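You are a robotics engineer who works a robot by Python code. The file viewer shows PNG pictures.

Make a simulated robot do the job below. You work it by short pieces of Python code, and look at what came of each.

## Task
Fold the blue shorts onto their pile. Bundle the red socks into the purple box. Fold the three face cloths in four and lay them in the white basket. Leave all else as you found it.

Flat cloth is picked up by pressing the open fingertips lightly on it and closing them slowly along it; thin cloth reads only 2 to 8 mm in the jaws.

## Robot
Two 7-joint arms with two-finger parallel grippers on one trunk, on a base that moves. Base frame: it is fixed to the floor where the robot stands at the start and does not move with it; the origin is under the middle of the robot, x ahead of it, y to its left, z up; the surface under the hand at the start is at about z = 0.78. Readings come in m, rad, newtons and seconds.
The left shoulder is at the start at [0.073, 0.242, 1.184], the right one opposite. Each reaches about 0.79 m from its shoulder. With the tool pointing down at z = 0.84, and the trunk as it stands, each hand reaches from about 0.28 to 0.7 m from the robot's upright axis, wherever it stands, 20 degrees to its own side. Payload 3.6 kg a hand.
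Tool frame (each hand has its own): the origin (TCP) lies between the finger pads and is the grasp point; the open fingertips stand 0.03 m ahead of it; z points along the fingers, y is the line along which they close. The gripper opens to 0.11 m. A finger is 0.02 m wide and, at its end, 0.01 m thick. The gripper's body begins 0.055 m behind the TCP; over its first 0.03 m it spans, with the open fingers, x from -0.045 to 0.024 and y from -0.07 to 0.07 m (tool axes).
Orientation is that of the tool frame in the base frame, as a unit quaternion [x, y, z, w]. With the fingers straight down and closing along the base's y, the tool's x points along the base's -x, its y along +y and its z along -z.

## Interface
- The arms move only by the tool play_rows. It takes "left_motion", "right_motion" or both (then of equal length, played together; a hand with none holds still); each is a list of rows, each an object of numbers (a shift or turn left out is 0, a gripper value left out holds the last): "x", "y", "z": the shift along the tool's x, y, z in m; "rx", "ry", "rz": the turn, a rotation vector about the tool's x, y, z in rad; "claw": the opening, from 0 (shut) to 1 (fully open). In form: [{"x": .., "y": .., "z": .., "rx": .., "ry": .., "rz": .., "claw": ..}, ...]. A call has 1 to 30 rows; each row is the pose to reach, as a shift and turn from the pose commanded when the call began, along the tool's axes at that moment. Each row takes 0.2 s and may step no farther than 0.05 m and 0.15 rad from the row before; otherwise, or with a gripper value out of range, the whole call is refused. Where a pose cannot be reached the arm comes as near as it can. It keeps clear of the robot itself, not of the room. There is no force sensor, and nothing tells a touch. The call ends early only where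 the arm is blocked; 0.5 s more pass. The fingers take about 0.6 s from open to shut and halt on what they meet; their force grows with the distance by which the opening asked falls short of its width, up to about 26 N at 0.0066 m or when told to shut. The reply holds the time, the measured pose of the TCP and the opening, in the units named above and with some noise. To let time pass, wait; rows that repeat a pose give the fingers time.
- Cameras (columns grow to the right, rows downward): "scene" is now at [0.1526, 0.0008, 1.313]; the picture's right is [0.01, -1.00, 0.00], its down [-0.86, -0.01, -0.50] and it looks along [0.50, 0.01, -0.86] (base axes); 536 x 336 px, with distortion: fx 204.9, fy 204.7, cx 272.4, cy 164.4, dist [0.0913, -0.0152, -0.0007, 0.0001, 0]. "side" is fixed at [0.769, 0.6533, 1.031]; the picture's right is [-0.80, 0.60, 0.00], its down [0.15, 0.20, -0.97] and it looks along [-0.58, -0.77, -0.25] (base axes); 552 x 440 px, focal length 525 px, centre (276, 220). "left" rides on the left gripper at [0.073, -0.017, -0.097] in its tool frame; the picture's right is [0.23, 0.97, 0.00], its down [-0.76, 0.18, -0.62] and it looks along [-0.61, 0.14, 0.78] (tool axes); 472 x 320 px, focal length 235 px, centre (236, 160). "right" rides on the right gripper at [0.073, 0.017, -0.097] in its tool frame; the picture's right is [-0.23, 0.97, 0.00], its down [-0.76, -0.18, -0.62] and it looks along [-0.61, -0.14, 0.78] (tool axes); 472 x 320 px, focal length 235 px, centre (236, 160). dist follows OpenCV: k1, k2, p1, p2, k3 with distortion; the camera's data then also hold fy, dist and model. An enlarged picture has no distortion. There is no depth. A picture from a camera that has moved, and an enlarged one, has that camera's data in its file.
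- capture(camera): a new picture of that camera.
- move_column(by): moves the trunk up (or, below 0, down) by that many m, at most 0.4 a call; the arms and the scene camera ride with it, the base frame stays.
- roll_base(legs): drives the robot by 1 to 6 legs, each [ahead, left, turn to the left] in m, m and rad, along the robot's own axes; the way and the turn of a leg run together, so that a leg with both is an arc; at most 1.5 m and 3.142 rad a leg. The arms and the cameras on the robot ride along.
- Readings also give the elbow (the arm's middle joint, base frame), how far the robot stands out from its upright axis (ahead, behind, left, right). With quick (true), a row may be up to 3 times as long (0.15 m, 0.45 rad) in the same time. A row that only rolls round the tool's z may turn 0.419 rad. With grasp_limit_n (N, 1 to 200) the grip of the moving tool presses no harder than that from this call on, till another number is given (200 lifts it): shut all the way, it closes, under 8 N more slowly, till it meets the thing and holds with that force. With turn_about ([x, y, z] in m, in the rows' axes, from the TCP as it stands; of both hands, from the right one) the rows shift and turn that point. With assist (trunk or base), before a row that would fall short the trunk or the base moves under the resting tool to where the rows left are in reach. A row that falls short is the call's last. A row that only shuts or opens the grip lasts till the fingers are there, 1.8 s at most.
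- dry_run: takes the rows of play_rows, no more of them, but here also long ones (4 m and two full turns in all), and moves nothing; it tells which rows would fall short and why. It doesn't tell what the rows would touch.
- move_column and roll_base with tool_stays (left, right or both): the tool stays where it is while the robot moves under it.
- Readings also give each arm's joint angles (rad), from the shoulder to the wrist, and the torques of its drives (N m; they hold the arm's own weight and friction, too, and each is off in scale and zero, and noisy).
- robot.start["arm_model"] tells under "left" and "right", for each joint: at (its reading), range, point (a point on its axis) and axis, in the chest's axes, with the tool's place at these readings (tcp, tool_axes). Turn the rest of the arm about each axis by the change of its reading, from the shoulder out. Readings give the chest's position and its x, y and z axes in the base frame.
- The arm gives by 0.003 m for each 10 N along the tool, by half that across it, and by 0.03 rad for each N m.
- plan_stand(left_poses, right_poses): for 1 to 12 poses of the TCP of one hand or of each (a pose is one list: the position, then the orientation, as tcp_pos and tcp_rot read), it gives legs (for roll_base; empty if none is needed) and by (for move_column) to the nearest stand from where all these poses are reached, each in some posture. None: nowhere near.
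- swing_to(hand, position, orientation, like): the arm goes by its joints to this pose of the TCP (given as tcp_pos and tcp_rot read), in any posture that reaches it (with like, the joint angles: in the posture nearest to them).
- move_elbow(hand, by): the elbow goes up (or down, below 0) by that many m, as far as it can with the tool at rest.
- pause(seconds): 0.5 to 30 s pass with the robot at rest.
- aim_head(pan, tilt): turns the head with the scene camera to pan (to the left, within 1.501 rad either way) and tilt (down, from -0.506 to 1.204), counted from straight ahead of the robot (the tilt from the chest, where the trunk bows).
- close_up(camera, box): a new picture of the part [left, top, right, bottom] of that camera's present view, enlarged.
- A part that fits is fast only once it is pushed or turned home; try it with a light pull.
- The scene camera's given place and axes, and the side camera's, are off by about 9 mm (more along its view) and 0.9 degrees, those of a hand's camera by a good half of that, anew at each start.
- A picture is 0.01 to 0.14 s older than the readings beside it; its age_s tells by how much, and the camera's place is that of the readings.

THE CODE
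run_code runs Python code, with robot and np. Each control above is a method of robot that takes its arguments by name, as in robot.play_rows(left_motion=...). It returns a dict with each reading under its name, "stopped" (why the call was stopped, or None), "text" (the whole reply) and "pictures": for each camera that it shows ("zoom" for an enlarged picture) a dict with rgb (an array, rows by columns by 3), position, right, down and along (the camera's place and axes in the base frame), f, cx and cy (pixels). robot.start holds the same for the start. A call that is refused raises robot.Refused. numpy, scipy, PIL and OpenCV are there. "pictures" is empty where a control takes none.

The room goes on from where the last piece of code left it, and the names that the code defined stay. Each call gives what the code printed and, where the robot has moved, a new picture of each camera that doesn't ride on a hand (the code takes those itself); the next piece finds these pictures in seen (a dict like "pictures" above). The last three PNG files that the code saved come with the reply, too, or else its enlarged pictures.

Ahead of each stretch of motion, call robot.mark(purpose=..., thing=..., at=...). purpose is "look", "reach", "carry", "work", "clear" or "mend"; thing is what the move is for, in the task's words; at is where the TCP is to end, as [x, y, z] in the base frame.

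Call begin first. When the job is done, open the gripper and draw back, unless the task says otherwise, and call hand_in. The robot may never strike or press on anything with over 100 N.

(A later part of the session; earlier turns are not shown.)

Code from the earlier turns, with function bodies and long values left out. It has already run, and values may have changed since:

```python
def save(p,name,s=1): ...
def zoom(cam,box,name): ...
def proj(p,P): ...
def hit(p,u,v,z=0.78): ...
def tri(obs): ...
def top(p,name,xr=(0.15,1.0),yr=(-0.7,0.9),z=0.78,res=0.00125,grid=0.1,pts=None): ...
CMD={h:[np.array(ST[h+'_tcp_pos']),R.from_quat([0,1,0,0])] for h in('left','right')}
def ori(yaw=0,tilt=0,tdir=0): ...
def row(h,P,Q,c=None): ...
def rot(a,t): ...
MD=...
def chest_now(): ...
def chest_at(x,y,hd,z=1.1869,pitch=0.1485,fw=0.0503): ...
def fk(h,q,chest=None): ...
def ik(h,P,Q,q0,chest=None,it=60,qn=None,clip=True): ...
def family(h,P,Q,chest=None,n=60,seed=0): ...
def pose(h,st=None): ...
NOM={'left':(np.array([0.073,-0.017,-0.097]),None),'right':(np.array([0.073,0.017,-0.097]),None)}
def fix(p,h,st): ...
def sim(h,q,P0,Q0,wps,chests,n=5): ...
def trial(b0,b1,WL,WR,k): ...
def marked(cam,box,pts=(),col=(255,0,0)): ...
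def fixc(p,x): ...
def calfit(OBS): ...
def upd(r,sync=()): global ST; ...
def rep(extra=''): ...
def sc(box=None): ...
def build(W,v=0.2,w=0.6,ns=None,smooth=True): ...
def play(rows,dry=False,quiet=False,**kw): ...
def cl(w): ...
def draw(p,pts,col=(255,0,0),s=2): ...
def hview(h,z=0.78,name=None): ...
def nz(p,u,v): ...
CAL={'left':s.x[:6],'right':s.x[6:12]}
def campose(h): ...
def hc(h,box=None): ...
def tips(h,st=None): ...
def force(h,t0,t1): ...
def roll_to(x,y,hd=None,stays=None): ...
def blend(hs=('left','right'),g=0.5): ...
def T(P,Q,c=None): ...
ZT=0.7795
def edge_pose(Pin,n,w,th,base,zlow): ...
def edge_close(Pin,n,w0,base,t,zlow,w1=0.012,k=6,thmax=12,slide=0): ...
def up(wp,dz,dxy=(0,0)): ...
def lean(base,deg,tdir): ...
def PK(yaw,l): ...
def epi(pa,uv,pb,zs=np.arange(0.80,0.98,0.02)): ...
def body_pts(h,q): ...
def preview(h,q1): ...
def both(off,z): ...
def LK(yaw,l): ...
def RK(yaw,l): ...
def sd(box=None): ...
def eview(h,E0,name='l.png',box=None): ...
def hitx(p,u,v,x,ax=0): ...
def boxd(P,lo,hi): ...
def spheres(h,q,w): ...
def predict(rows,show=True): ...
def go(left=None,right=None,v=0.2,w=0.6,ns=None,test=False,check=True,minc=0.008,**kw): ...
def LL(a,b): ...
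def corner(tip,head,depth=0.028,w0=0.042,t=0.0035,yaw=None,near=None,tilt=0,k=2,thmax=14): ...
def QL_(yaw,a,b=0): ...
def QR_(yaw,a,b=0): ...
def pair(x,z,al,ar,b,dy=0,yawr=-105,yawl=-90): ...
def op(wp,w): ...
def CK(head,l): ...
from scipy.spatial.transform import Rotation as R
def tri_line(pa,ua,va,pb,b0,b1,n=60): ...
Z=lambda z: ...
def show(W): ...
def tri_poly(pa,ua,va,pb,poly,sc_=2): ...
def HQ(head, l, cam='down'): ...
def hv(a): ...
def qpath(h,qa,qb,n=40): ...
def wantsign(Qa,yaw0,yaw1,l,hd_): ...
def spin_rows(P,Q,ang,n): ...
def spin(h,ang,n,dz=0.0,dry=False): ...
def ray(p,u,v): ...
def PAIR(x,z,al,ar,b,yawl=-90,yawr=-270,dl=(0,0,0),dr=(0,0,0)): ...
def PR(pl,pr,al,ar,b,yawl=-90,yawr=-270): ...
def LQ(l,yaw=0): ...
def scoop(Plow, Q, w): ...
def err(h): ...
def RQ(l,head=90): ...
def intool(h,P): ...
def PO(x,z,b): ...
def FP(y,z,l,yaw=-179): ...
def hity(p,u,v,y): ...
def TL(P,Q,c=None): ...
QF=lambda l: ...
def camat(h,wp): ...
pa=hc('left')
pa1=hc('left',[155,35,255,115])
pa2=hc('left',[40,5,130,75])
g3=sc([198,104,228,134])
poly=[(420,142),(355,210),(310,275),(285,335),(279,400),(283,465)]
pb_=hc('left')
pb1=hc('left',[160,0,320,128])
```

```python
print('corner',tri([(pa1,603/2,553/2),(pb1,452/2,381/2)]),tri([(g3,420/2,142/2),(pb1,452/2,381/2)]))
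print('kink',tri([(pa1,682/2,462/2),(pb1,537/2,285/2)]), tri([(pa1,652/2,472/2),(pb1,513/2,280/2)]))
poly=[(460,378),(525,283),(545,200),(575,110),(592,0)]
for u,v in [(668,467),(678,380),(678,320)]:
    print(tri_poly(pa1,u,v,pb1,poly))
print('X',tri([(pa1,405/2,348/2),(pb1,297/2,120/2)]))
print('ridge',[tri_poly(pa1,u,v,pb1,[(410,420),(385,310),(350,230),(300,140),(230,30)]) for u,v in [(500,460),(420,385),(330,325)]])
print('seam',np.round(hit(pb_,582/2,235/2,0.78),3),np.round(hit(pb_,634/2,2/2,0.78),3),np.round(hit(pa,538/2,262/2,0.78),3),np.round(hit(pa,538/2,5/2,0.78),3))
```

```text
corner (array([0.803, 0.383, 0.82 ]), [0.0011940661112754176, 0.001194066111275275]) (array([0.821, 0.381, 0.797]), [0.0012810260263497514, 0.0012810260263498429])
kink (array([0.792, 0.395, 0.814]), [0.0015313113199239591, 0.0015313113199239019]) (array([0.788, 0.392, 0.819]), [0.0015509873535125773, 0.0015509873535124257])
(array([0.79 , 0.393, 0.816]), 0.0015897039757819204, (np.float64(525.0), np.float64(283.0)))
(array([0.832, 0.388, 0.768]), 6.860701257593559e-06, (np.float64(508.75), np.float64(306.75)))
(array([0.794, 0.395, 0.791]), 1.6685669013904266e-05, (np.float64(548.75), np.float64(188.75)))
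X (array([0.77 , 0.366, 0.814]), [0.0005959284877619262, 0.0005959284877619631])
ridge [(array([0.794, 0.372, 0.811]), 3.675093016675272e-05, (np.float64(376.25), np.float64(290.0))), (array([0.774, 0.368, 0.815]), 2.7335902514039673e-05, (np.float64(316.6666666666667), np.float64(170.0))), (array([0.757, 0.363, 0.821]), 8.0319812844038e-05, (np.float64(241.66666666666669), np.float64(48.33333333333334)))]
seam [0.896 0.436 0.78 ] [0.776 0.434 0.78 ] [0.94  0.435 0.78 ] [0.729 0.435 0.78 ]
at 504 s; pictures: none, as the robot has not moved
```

```python
def corr(p,e,r,Pc):
    p=dict(p); Rr=R.from_rotvec(r)
    p['position']=Pc+np.array(e)+Rr.apply(p['position']-Pc)
    for k in('right','down','along'): p[k]=Rr.apply(p[k])
    return p
Pa=T([0.72,0.42,0.895],lean(ori(-20),30,-10))[0]; Pb=CMD['left'][0]
A1=corr(pa1,[-0.0011,-0.002,-0.005],[0.006,0.001,0.003],Pa); B1=corr(pb1,[0.0028,-0.0005,-0.0015],[0.002,-0.001,0.002],Pb)
print('corner',tri([(A1,603/2,553/2),(B1,452/2,381/2)]),tri([(g3,420/2,142/2),(B1,452/2,381/2)]))
print('kink',tri([(A1,682/2,462/2),(B1,537/2,285/2)]), tri([(A1,652/2,472/2),(B1,513/2,280/2)]))
print('X',tri([(A1,405/2,348/2),(B1,297/2,120/2)]))
for z in (0.79,0.80,0.81): print(z,[np.round(hit(B1,u/2,v/2,z),3).tolist() for u,v in [(452,381),(525,283),(560,150),(592,0),(366,268),(410,420),(433,465)]])
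def hc(h,box=None):
    if box is None:p=robot.capture(camera=h)['pictures'][h]
    else:p=robot.close_up(camera=h,box=box)['pictures']['zoom']
    p=dict(p);P,Q=CMD[h]
    if h=='left' or np.linalg.norm(P-pose(h)[0])>0.004:P,Q=pose(h)
    p['position']=P+Q.apply(NOM[h][0]+CAL[h][:3]);M=Q.as_matrix()@NOM[h][1]@R.from_rotvec(CAL[h][3:]).as_matrix()
    p['right'],p['down'],p['along']=M.T;return p
```

```text
corner (array([0.818, 0.38 , 0.804]), [0.00042204491050374326, 0.0004220449105038381]) (array([0.823, 0.381, 0.796]), [0.001813102854649961, 0.0018131028546498962])
kink (array([0.805, 0.393, 0.799]), [0.00011927466850861069, 0.00011927466850856919]) (array([0.8  , 0.39 , 0.804]), [5.845330023781016e-05, 5.845330023794887e-05])
X (array([0.782, 0.362, 0.797]), [0.0005142433061394404, 0.0005142433061393864])
0.79 [[0.831, 0.379, 0.79], [0.812, 0.391, 0.79], [0.791, 0.396, 0.79], [0.772, 0.399, 0.79], [0.809, 0.367, 0.79], [0.84, 0.372, 0.79], [0.85, 0.375, 0.79]]
0.8 [[0.822, 0.38, 0.8], [0.804, 0.391, 0.8], [0.784, 0.396, 0.8], [0.766, 0.399, 0.8], [0.801, 0.369, 0.8], [0.83, 0.373, 0.8], [0.84, 0.376, 0.8]]
0.81 [[0.812, 0.381, 0.81], [0.796, 0.392, 0.81], [0.778, 0.396, 0.81], [0.761, 0.398, 0.81], [0.793, 0.371, 0.81], [0.82, 0.375, 0.81], [0.829, 0.377, 0.81]]
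at 504 s; pictures: none, as the robot has not moved
```

```python
spin('left',np.radians(180),11,dry=True)
P,Q=CMD['left']; Q2=Q*R.from_rotvec([0,0,np.radians(90)]); print(Q2.apply([1,0,0]))
print(MD['left']['rg'])
```

```text
every row is in reach
[0.251 0.967 0.035]
[[-1.152  2.967]
 [-0.401  2.566]
 [-2.566  2.566]
 [ 0.035  2.513]
 [-2.862  2.862]
 [-2.862  2.862]
 [-3.002  3.002]]
at 504 s; pictures: scene, side
```

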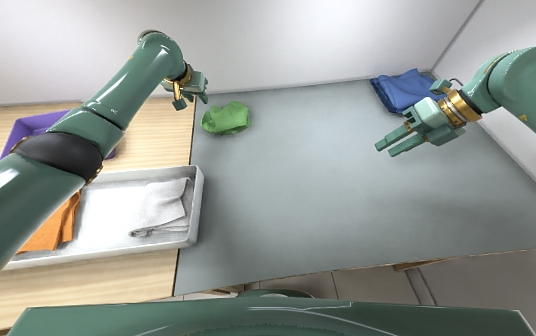

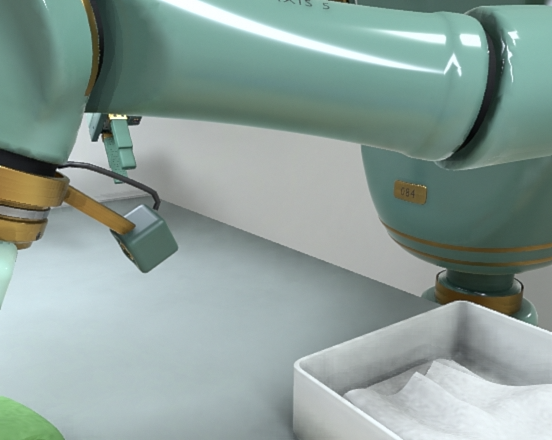

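```python
robot.mark(purpose='reach',thing='green face cloth',at=[0.79,0.39,0.82])
spin('left',np.radians(183),11)
pc=hc('left'); save(pc,'l.png',2)
print(np.round(proj(pc,[[0.82,0.38,0.80],[0.78,0.396,0.80]])*2))
```

```text
l tcp [0.79, 0.3932, 0.8851] err mm [ 2.  -0.9 -4.3] rot [ 0.003 -0.005 -0.002] w 0.0358 elb [0.458 0.541 1.065]
   q [ 1.26  0.44 -1.05  1.    1.29 -1.43 -2.43] tq [19.74, 1.86, 6.84, 2.92, -0.28, 0.24, -0.1]
r tcp [0.4883, -0.0999, 0.9338] err mm [-0.3  0.9 -1.6] rot [ 0.003 -0.004 -0.001] w 0.0405 elb [ 0.202 -0.275  1.046]
   q [ 0.76  0.99 -0.56  1.77  2.22 -1.86 -2.07] tq [12.34, 6.76, 6.01, 2.94, 0.48, 0.31, -0.17]
t 506.1 base [0.0693, 0.2426, -0.136] chest [0.1248, 0.2351, 1.1847] stopped None 
[[509. 189.]
 [478. 291.]]
at 506 s; pictures: scene, side, l.png
```

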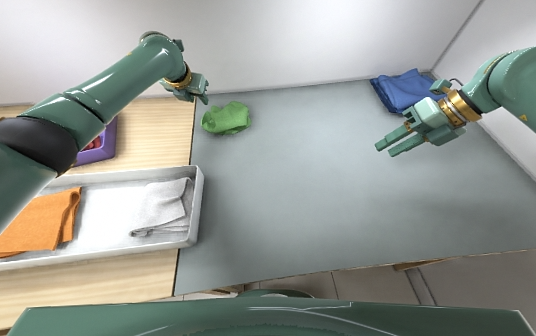

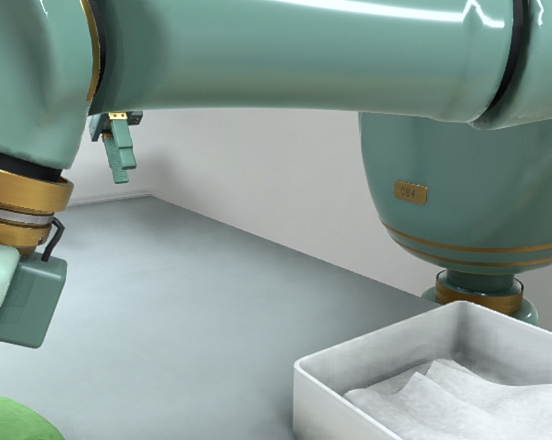

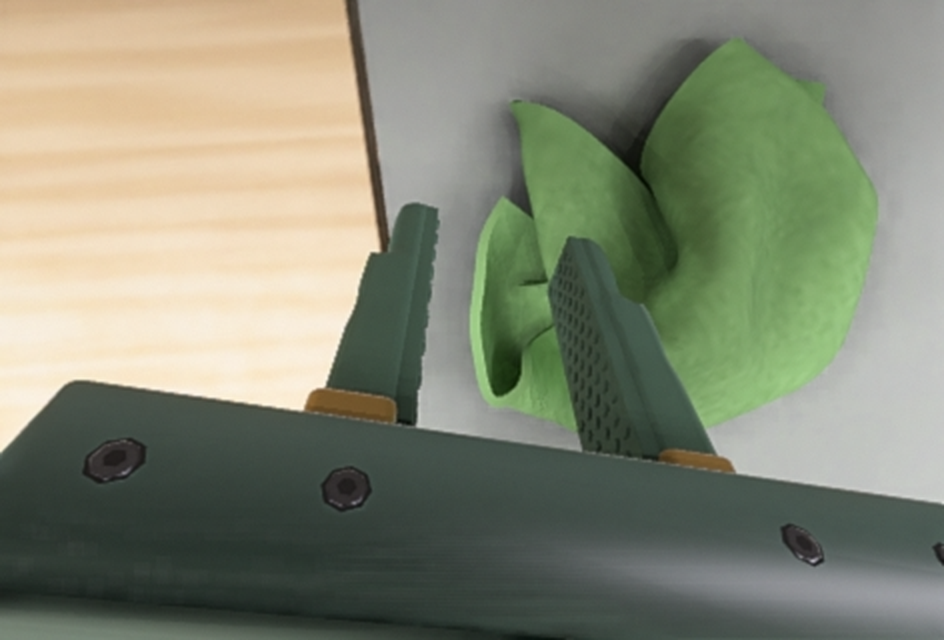

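```python
C1=hc('left',[215,80,325,210]); save(C1,'l.png',2)
top(C1,'t.png',xr=(0.73,0.87),yr=(0.32,0.43),z=0.80,res=0.0002,grid=0.01)
print(tri([(pc,503/2,196/2),(B1,452/2,381/2)]),tri([(pc,503/2,196/2),(A1,603/2,553/2)]),tri([(pc,503/2,196/2),(g3,420/2,142/2)]))
poly=[(503,196),(486,232),(478,290),(478,350),(488,395)]
for u,v in [(525,283),(560,150),(592,5)]: print(tri_poly(B1,u,v,pc,poly))
print('X',tri([(pc,548/2,281/2),(A1,405/2,348/2)]))
print('lobe',tri([(pc,513/2,101/2),(B1,433/2,465/2)]))
print('edge2',tri_poly(B1,366,268,pc,[(503,196),(535,220)]))
```

```text
(array([0.818, 0.382, 0.804]), [0.0010905800830329699, 0.0010905800830327236]) (array([0.817, 0.381, 0.804]), [0.0014151078752649624, 0.001415107875264889]) (array([0.818, 0.381, 0.798]), [0.0010168349489792974, 0.0010168349489793592])
(array([0.801, 0.391, 0.803]), 5.153752239929279e-05, (np.float64(485.0), np.float64(239.25)))
(array([0.783, 0.396, 0.802]), 6.613459401389997e-06, (np.float64(478.6666666666667), np.float64(285.1666666666667)))
(array([0.754, 0.398, 0.824]), 1.4541602038562181e-06, (np.float64(482.1666666666667), np.float64(368.75)))
X (array([0.78 , 0.364, 0.798]), [0.0021464286143525147, 0.002146428614352433])
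lobe (array([0.855, 0.374, 0.786]), [0.00018768181127270484, 0.00018768181127277594])
edge2 (array([0.806, 0.369, 0.793]), 0.0006175467564231078, (np.float64(535.0), np.float64(220.0)))
at 506 s; pictures: l.png, t.png
```

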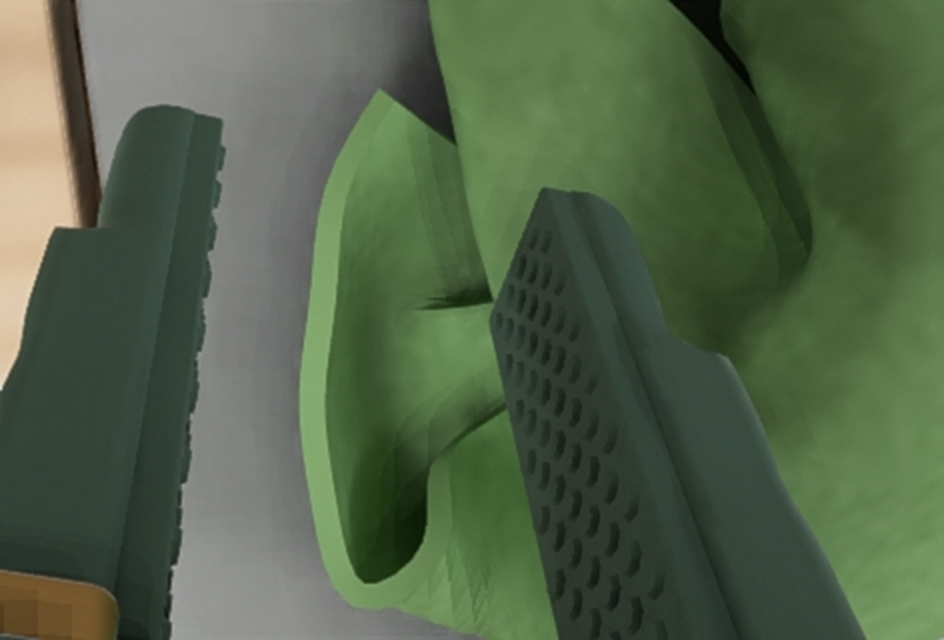

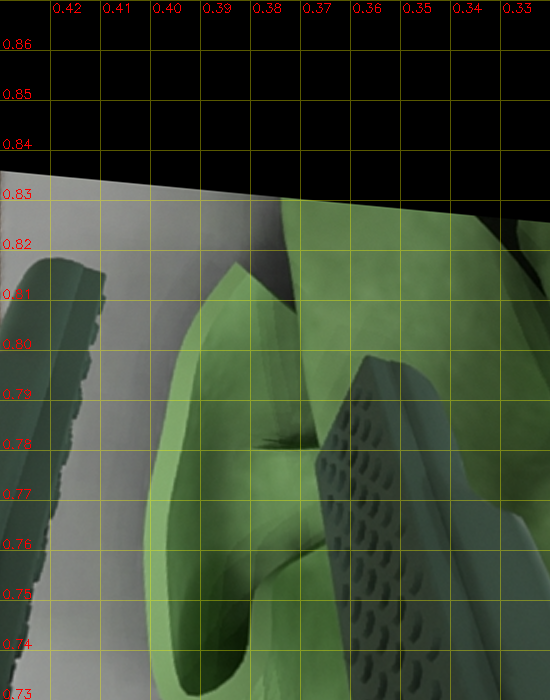

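```python
n=hv(70)[:2]
Wg=edge_close(np.array([0.797,0.382]),n,0.028,lean(ori(-200),17,-20),0.003,ZT+0.0018,w1=0.008,k=2,thmax=9)
show(Wg)
eL=np.array([0.002,-0.001,-0.004])
Wg=[(P-eL,Q,c) for P,Q,c in Wg]
go(left=[up(Wg[0],0.035,(0,0.002)),up(Wg[0],0.012,(0,0.001))],v=[0.1,0.07],minc=0.0)
C2=hc('left',[190,60,330,170]); save(C2,'l.png',2)
g4=sc([190,95,240,135]); save(g4,'z.png',2)
```

```text
tip [0.802 0.395 0.786] z [ 0.25 -0.18 -0.95] x [ 0.91 -0.3   0.29] w 0.028 f+ [0.797 0.382 0.787] f- [0.806 0.408 0.784]
tip [0.8   0.39  0.786] z [ 0.23 -0.21 -0.95] x [ 0.91 -0.29  0.29] w 0.018 f+ [0.797 0.382 0.787] f- [0.803 0.399 0.785]
tip [0.798 0.386 0.785] z [ 0.22 -0.24 -0.94] x [ 0.91 -0.28  0.29] w 0.008 f+ [0.797 0.382 0.786] f- [0.8   0.389 0.785]
clear {}
dry 4 rows: every row is in reach
l tcp [0.794, 0.3987, 0.8265] err mm [ 1.6 -3.8 -3.8] rot [ 0.001 -0.003  0.001] w 0.0278 elb [0.468 0.488 1.069]
   q [ 1.3   0.25 -0.97  0.48  1.44 -1.32 -2.86] tq [21.27, 1.36, 3.85, 3.01, -0.06, 0.24, -0.07]
r tcp [0.4883, -0.1, 0.9337] err mm [-0.3  0.8 -1.7] rot [ 0.003 -0.004 -0.001] w 0.0405 elb [ 0.202 -0.275  1.046]
   q [ 0.76  0.99 -0.56  1.77  2.22 -1.86 -2.07] tq [12.4, 6.57, 6.2, 2.84, 0.5, 0.24, -0.22]
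t 508.1 base [0.0693, 0.2426, -0.136] chest [0.1248, 0.2349, 1.1847] stopped None
at 508 s; pictures: scene, side, l.png, z.png
```

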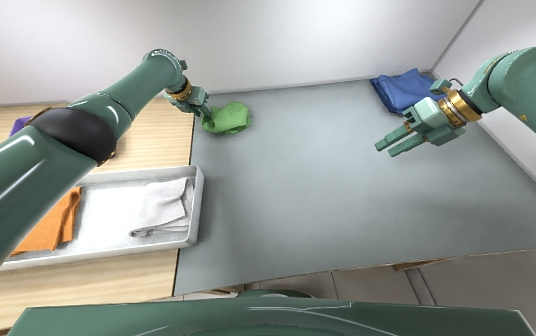

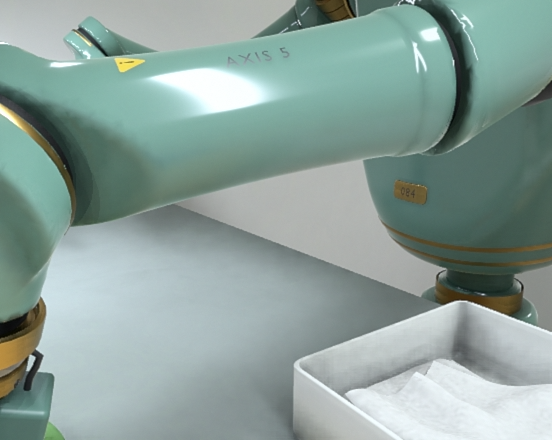

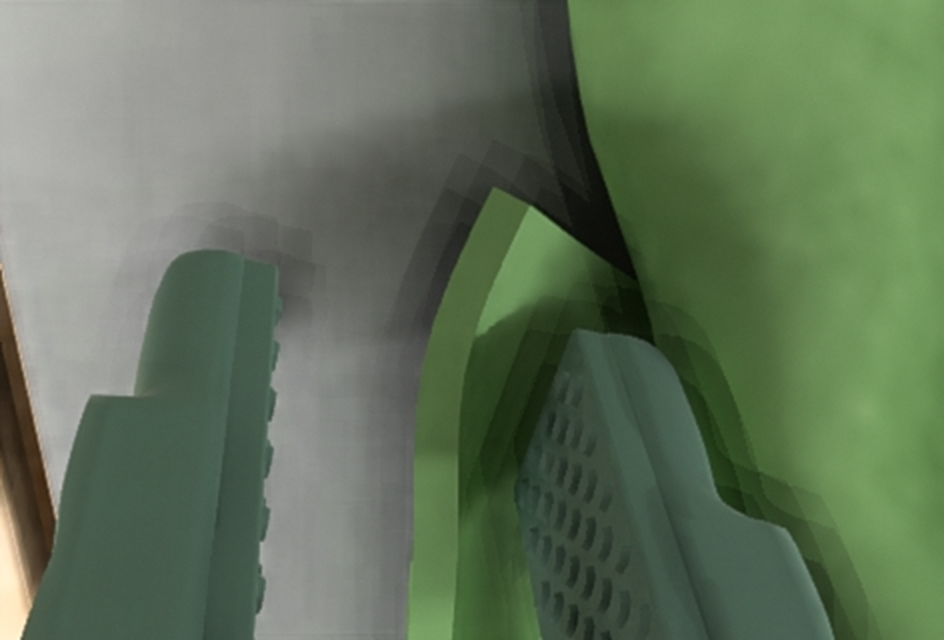

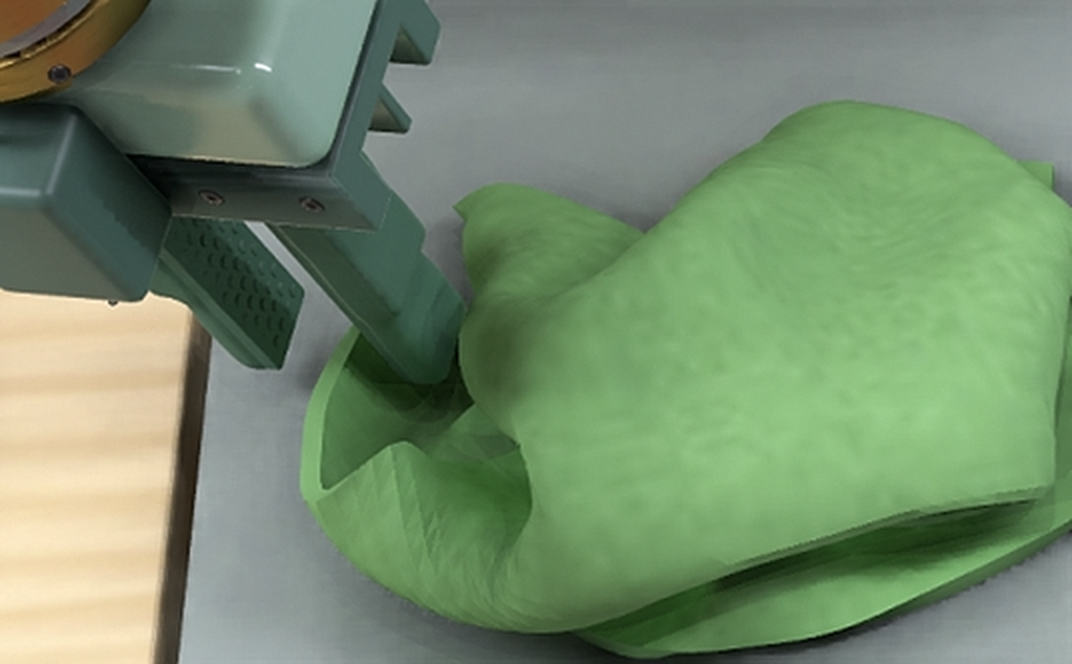

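```python
off=np.array([0.0015,0.002,0.0])
Wc=[(P+off,Q,c) for P,Q,c in Wg]
Q0=Wc[0][1]
P,Q,c=Wc[-1]
Wc+=[(P+[0,-0.001,0.0],Q,0.0),(P+[0,-0.001,0.0005],Q,0.0),(P+[-0.012,-0.002,0.04],lean(ori(-195),22,-30),0.0)]
go(left=Wc,v=[0.06,0.06,0.06,0.06,0.06,0.12],ns=[2,1,2,1,2,2],minc=0.0)
C2=hc('left'); save(C2,'l.png',2)
g4=sc([180,85,260,145]); save(g4,'z.png',2)
```

```text
clear {}
dry 10 rows: every row is in reach
l tcp [0.7803, 0.3928, 0.8543] err mm [ 1.2 -1.1 -3.5] rot [-0.    -0.003  0.   ] w 0.0028 elb [0.454 0.547 1.062]
   q [ 1.25  0.45 -1.08  0.92  1.46 -1.33 -2.52] tq [19.56, 1.93, 6.17, 3.14, -0.24, 0.09, -0.05]
r tcp [0.4884, -0.1, 0.9337] err mm [-0.2  0.8 -1.7] rot [ 0.003 -0.004 -0.001] w 0.0405 elb [ 0.204 -0.275  1.048]
   q [ 0.77  0.99 -0.56  1.78  2.22 -1.86 -2.07] tq [12.48, 6.89, 6.29, 2.78, 0.54, 0.23, -0.17]
t 511.3 base [0.0693, 0.2426, -0.136] chest [0.1251, 0.2342, 1.1845] stopped None
at 511 s; pictures: scene, side, l.png, z.png
```

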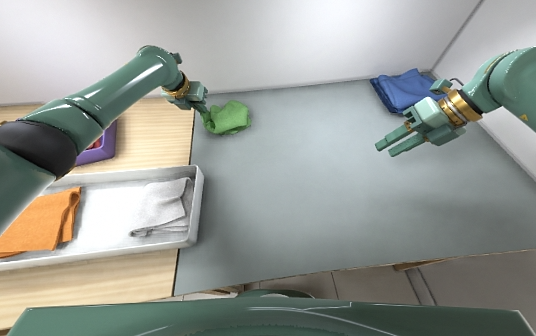

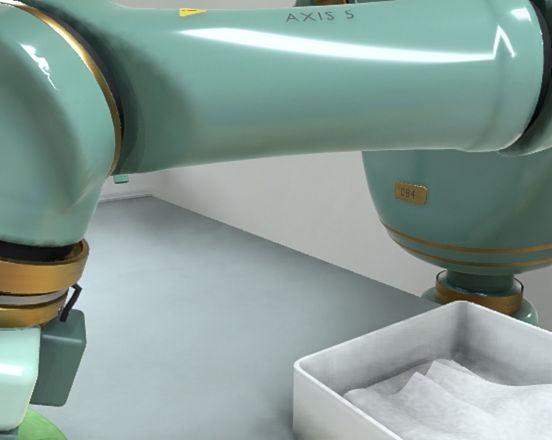

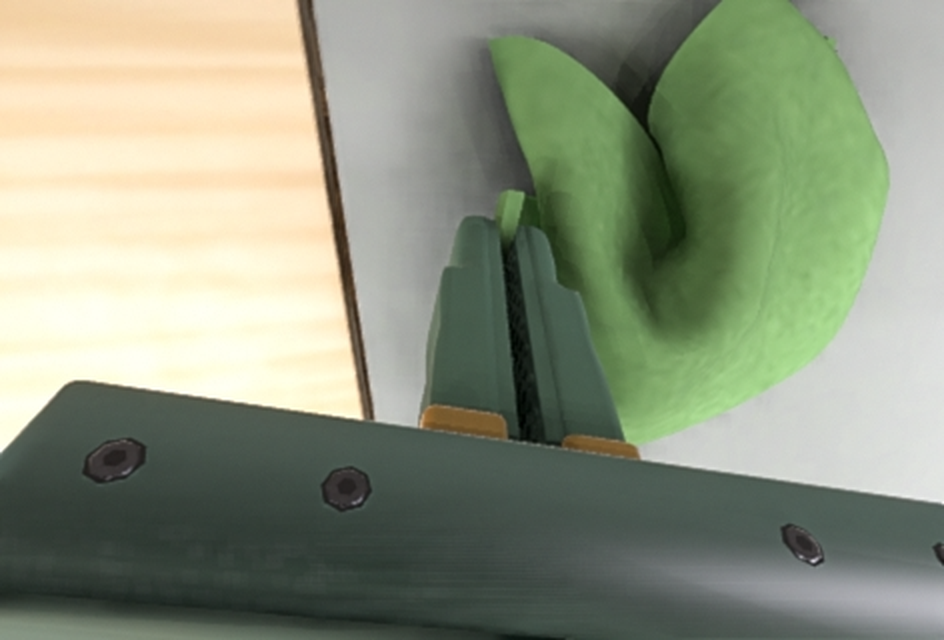

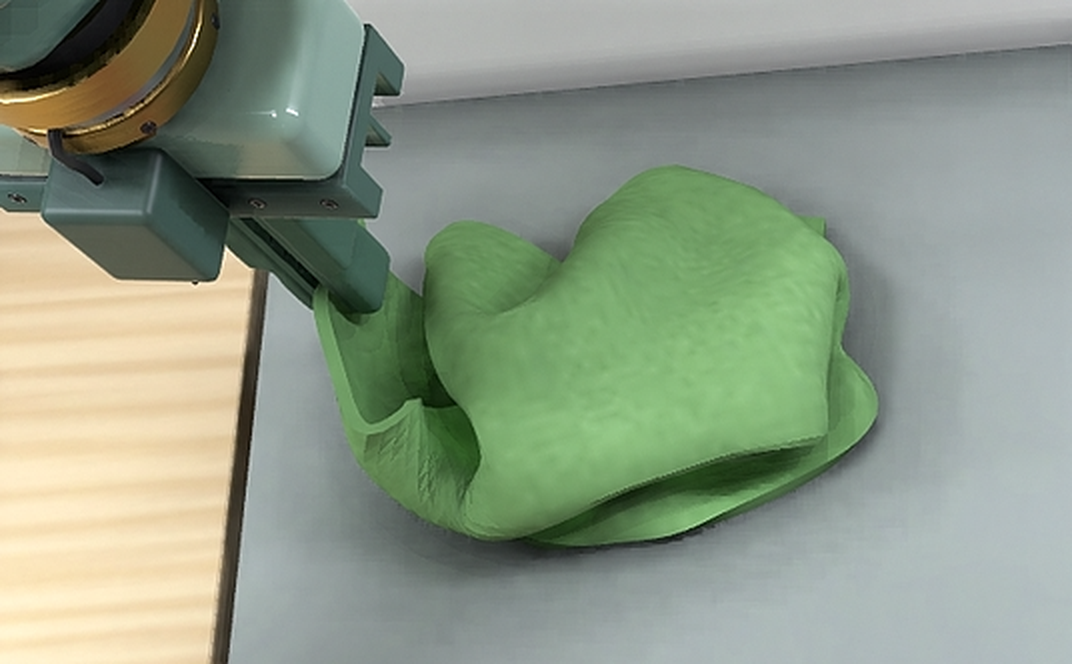

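```python
C3=hc('left',[220,80,300,140]); save(C3,'l.png',1.5)
g5=sc([196,103,220,121]); save(g5,'z.png',1.5)
def inpad(p,h,u,v):
    P,Q=pose(h); nrm=Q.apply([0,1,0]); d=ray(p,u,v); X=p['position']+d*((P-p['position'])@nrm)/(d@nrm); return Q.inv().apply(X-P)
print(inpad(g4,'left',320/2,290/2))
Wl=[T([0.755,0.365,0.87],lean(ori(-180),28,-20)),T([0.69,0.32,0.925],lean(ori(-160),33,-12)),T([0.61,0.28,0.99],lean(ori(-135),32,-10)),T([0.53,0.255,1.075],lean(ori(-110),22,-10)),T([0.485,0.245,1.13],lean(ori(-96),10,-10)),T([0.47,0.245,1.15],lean(ori(-90),4,-30))]
Pr,Qr=CMD['right']
Wr=[T([0.49,-0.085,0.93],lean(ori(-195),33,86)),T([0.485,-0.08,0.95],lean(ori(-212),38,87)),T([0.48,-0.06,0.975],lean(ori(-230),46,88)),T([0.475,-0.03,1.0],lean(ori(-248),56,89)),T([0.47,0.0,1.02],lean(ori(-262),64,90)),T([0.47,0.02,1.03],RQ(70),cl(0.04))]
go(left=Wl,right=Wr,v=0.16,test=True)
```

```text
[-0.011 -0.     0.017]
pred l [ 2.101  0.415 -1.376  1.879  2.718 -2.182  0.864] elb [0.461 0.533 1.297] err 0.000 marg 0.14
pred r [ 0.877  1.074 -0.735  1.85   2.771 -1.428 -0.848] elb [ 0.201 -0.288  1.072] err 0.000 marg 0.09
clear {'shelf': (0.039, 'l', 'body', 13)}
dry 20 rows: every row is in reach
at 511 s; pictures: scene, side, l.png, z.png
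```

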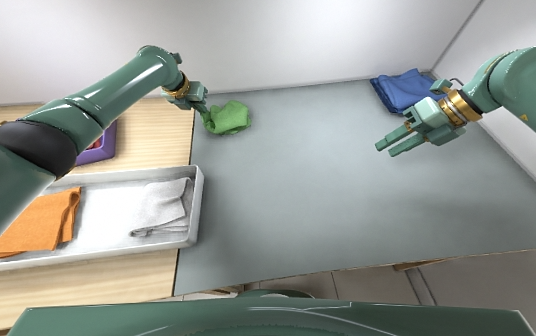

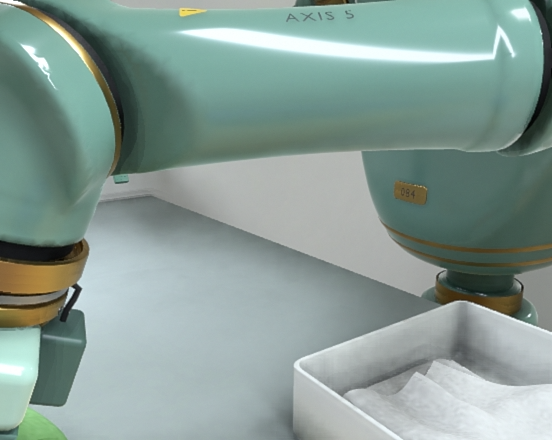

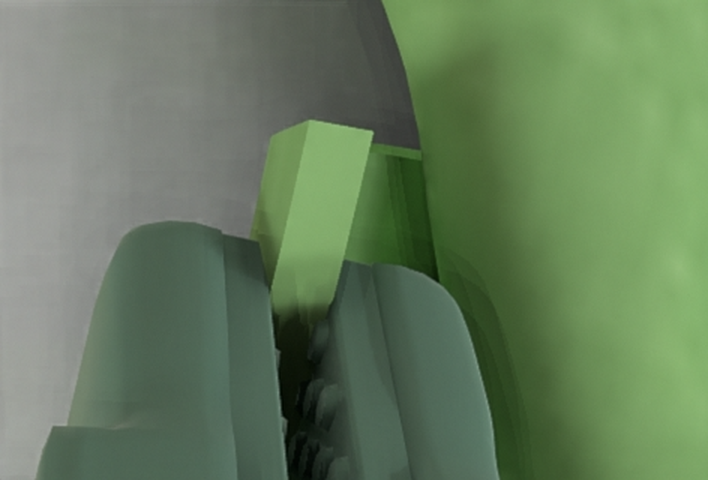

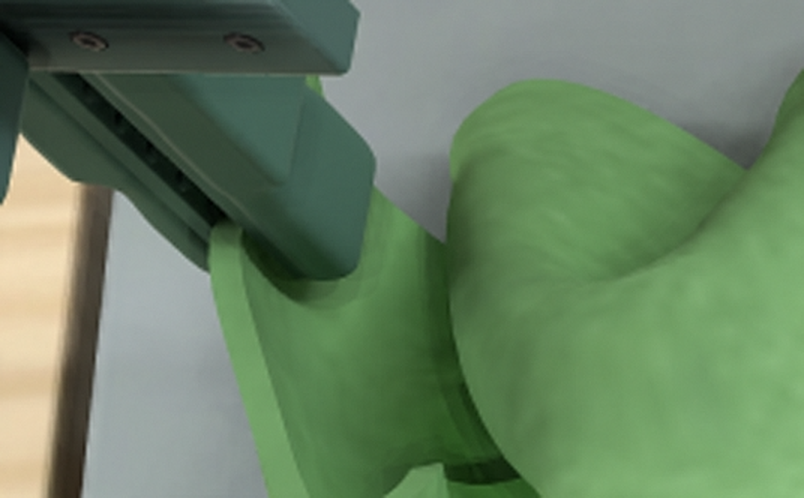

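```python
robot.mark(purpose='work',thing='green face cloth',at=[0.47,0.245,1.18])
go(left=Wl,right=Wr,v=[0.13,0.16,0.17,0.17,0.14,0.1])
robot.pause(seconds=0.5)
s1=sc([170,30,370,230]); save(s1,'z.png',2)
r1=hc('right'); save(r1,'r.png',2)
l1=hc('left'); save(l1,'l.png',2)
```

```text
clear {'shelf': (0.039, 'l', 'body', 13)}
dry 20 rows: every row is in reach
l tcp [0.4682, 0.2427, 1.1755] err mm [ 0.  -3.3 -4.4] rot [ 0.002 -0.006  0.   ] w 0.0028 elb [0.465 0.533 1.299]
   q [ 2.1   0.4  -1.39  1.88  2.7  -2.16  0.86] tq [14.79, 1.56, 7.77, -1.91, -0.18, -0.03, -0.12]
r tcp [0.466, -0.0089, 1.038] err mm [-4.  -0.7 -2.3] rot [ 0.002  0.001 -0.001] w 0.0405 elb [ 0.196 -0.287  1.069]
   q [ 0.86  1.08 -0.72  1.85  2.77 -1.43 -0.86] tq [11.54, 6.66, 6.23, 2.18, 0.91, 0.44, -0.11]
t 516.3 base [0.0693, 0.2426, -0.136] chest [0.1241, 0.2365, 1.1851] stopped None
at 518 s; pictures: scene, side, z.png, r.png, l.png
```

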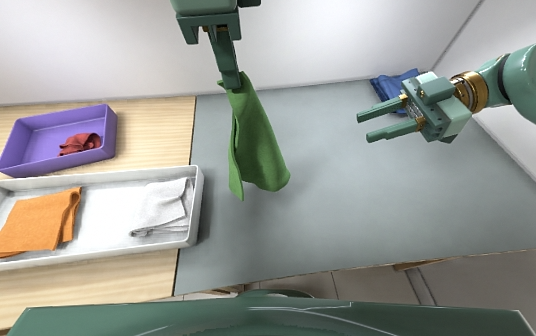

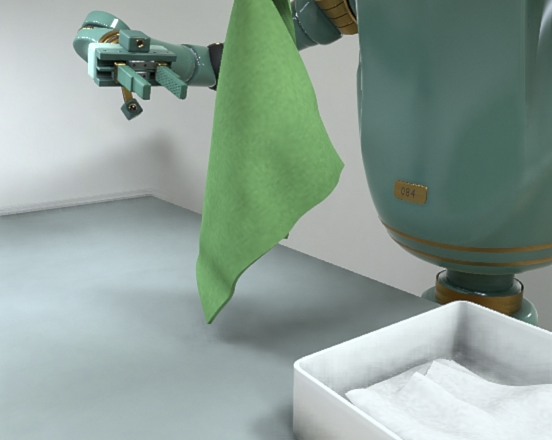

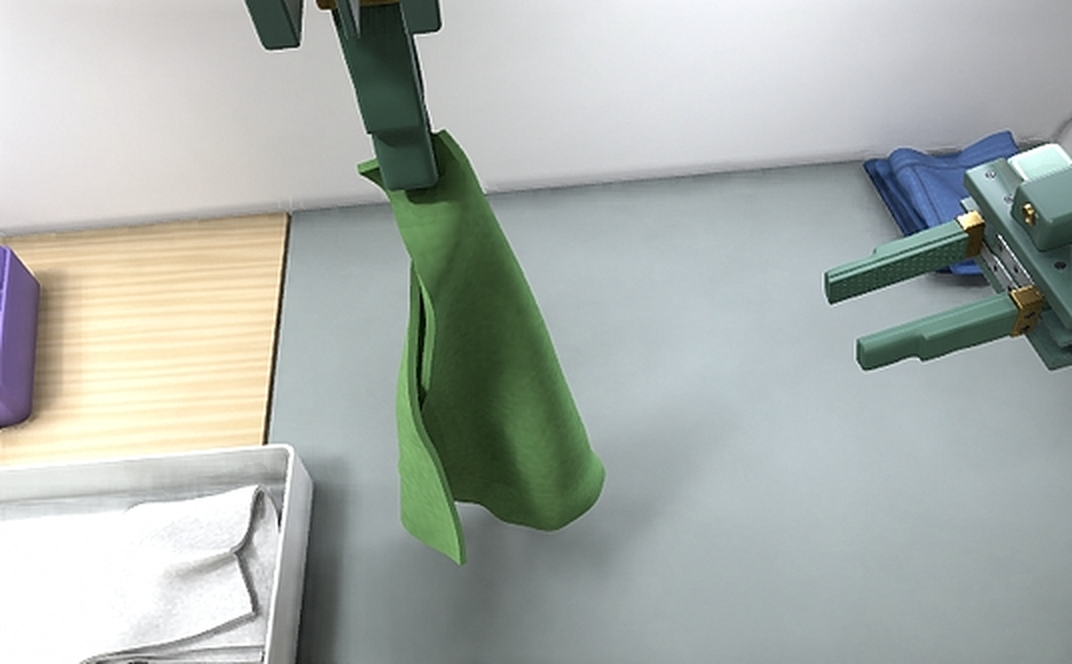

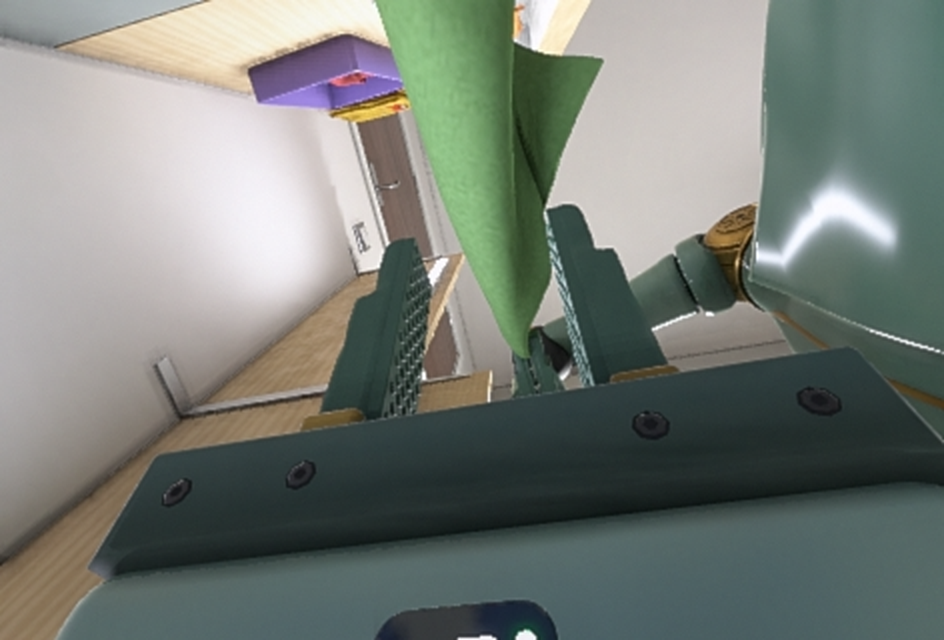

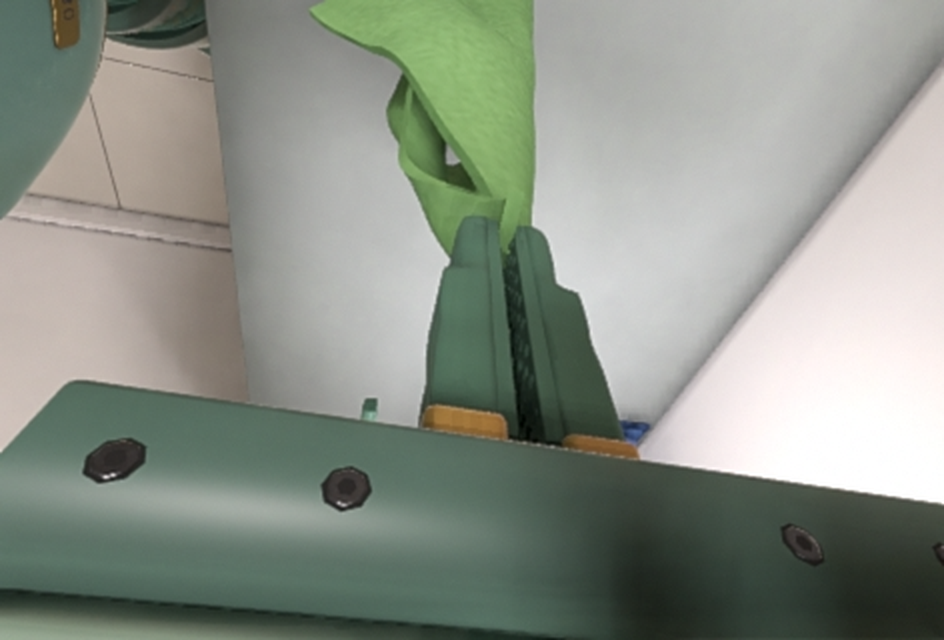

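```python
s2=sc([205,60,275,130]); save(s2,'z.png',1.6)
l2=hc('left',[170,20,300,140]); save(l2,'l.png',1.6)
r2=hc('right',[225,120,300,200]); save(r2,'r.png',1.6)
q1=sd()
print('Ca',tri([(s1,464/2,562/2),(r1,603/2,60/2),(l1,310/2,10/2),(q1,344,165)]))
print('bottom',hit(q1,210,323,0.782))
```

```text
Ca (array([0.379, 0.252, 0.952]), [0.007209216151385313, 0.0028165681711748523, 0.003447454724146022, 0.003587824286066432])
bottom [0.509 0.19  0.782]
at 521 s; pictures: z.png, l.png, r.png
```

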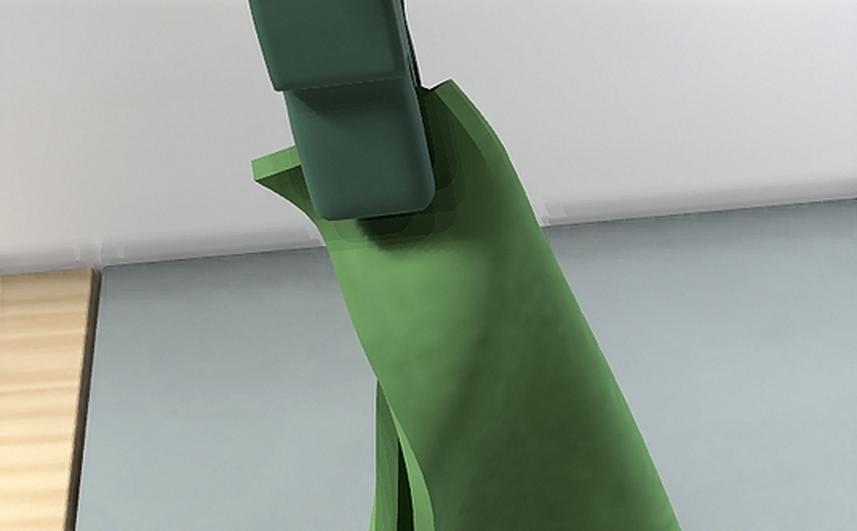

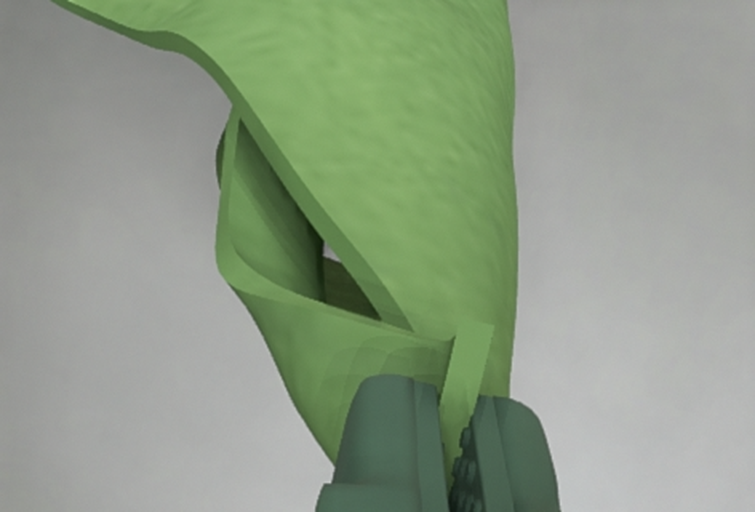

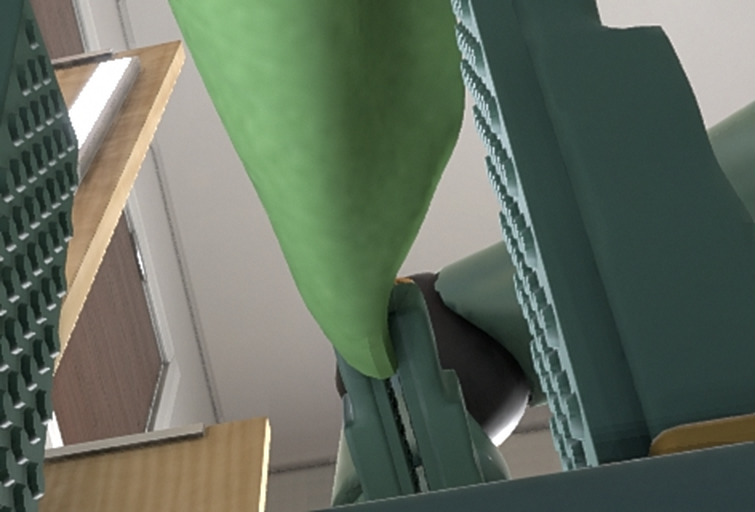

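```python
Wl=[T([0.445,0.245,1.178],lean(ori(-100),3,-60))]
Wr=[T([0.49,0.04,1.03],RQ(66,100),cl(0.04))]
go(left=Wl,right=Wr,v=0.08,test=True)
print(robot.dry_run(right_motion=[{}])['text'][:100])
go(right=[T([0.52,0.12,1.01],RQ(62,115)),T([0.505,0.195,0.975],RQ(62,118))],test=True)
```

```text
pred l [ 2.154  0.4   -1.335  1.867  2.841 -2.217  0.751] elb [0.454 0.532 1.314] err 0.000 marg 0.02
pred r [ 1.066  0.895 -0.84   1.671  2.804 -1.694 -0.743] elb [ 0.258 -0.258  1.069] err 0.000 marg 0.06
clear {}
dry 3 rows: every row is in reach
every row is in reach
pred r [ 1.182  0.395 -1.04   1.394  2.639 -1.798 -0.762] elb [ 0.358 -0.137  1.042] err 0.000 marg 0.06
clear {'shelf': (0.049, 'r', 'wrist', 3)}
dry 7 rows: every row is in reach
at 521 s; pictures: scene, side
```

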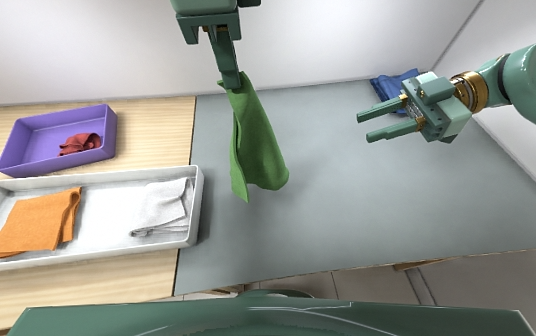

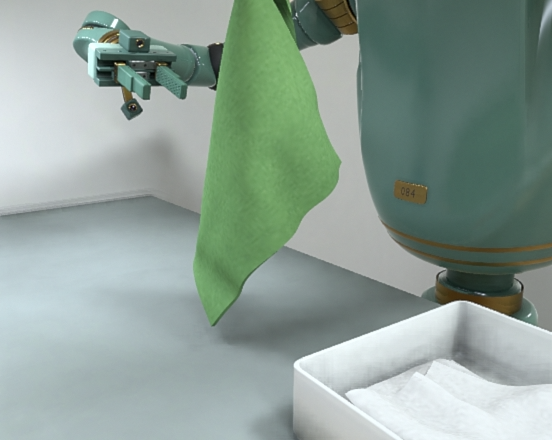

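```python
P,Q=CMD['left']
wc=predict({'left':[(P,Q*R.from_rotvec([0,0,a]),0.0) for a in np.radians(np.arange(15,216,20))]})
if min(v[0] for v in wc.values())>0.015:
    robot.mark(purpose='work',thing='green face cloth',at=P.tolist())
    spin('left',np.radians(213),20)
    robot.pause(seconds=1.0)
    s1=sc([170,30,370,230]); save(s1,'z.png',2)
    r1=hc('right'); save(r1,'r.png',2)
    l1=hc('left'); save(l1,'l.png',2)
```

```text
pred l [ 1.884  0.342 -1.127  1.872  2.862 -2.582 -2.534] elb [0.48  0.512 1.244] err 0.002 marg 0.00
clear {'shelf': (0.024, 'l', 'cam', 4)}
l tcp [0.4702, 0.2439, 1.1748] err mm [ 2.  -2.1 -5.1] rot [ 0.003 -0.002  0.007] w 0.0028 elb [0.478 0.516 1.254]
   q [ 1.92  0.36 -1.19  1.87  2.79 -2.46 -2.6 ] tq [15.32, 0.86, 7.97, -1.34, -0.17, -0.19, -0.22]
r tcp [0.4661, -0.0089, 1.038] err mm [-3.9 -0.7 -2.3] rot [ 0.002  0.001 -0.001] w 0.0405 elb [ 0.196 -0.287  1.069]
   q [ 0.86  1.08 -0.72  1.85  2.77 -1.43 -0.86] tq [11.88, 6.36, 6.23, 2.62, 0.83, 0.41, -0.23]
t 525.1 base [0.0693, 0.2426, -0.136] chest [0.1242, 0.2365, 1.1853] stopped None
at 527 s; pictures: scene, side, z.png, r.png, l.png
```

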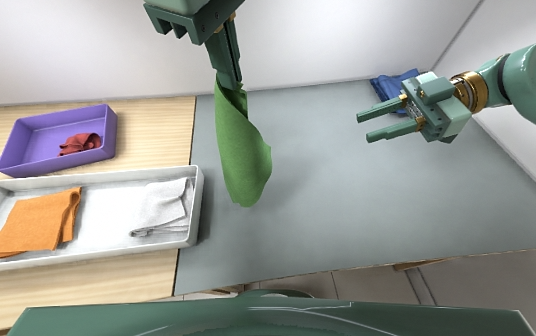

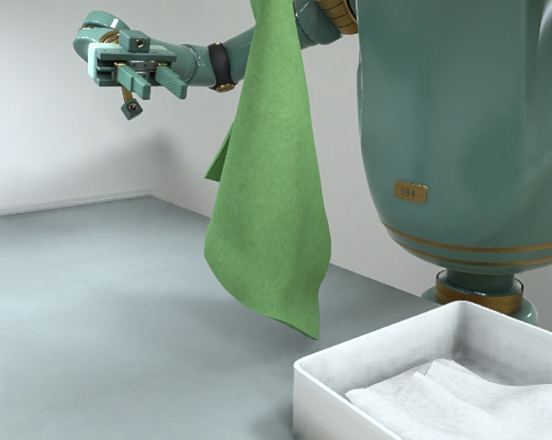

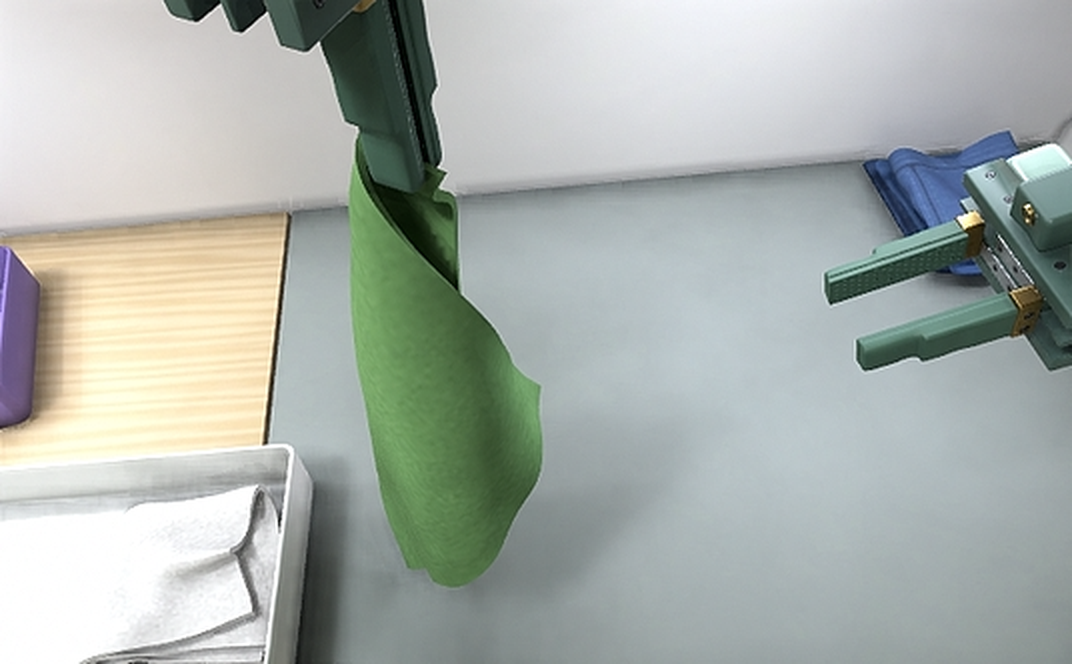

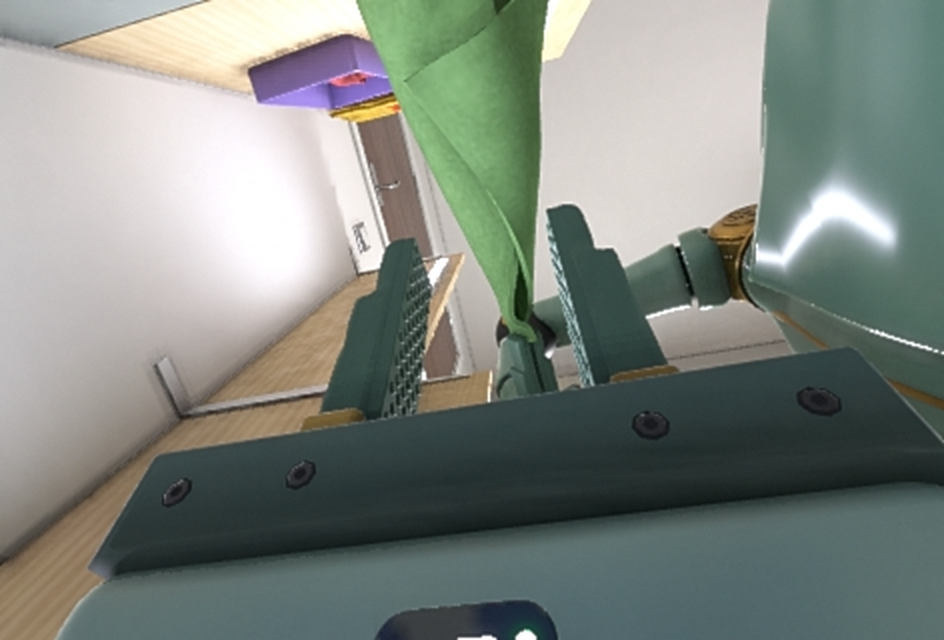

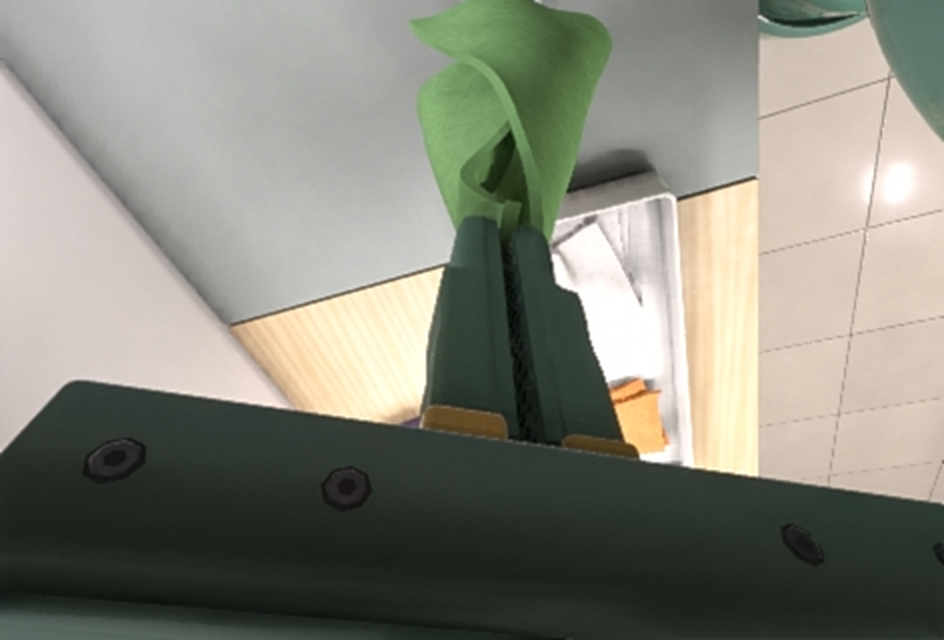

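```python
def gmask(p):
    a=p['rgb'].astype(int); return (a[...,1]-a[...,2]>28)&(a[...,1]-a[...,0]>15)
out=[]
for i in range(8):
    r=robot.capture(camera='left'); p=r['pictures']['left']; m=gmask(p); m[110:]=0
    ys,xs=np.nonzero(m[:35]); j=xs.argmin(); out.append((round(r['time'],2),int(xs[j]),int(ys[j])))
print(out)
l1=hc('left'); q1=sd(); r1=hc('right'); s1=sc([170,30,370,230])
save(l1,'l.png',2); save(q1,'sd.png',2); save(r1,'r.png',2)
```

```text
Traceback (most recent call last):
  File "code244", line 6, in <module>
    ys,xs=np.nonzero(m[:35]); j=xs.argmin(); out.append((round(r['time'],2),int(xs[j]),int(ys[j])))
                                                               ~^^^^^^^^
KeyError: 'time'
at 530 s; pictures: none, as the robot has not moved
```

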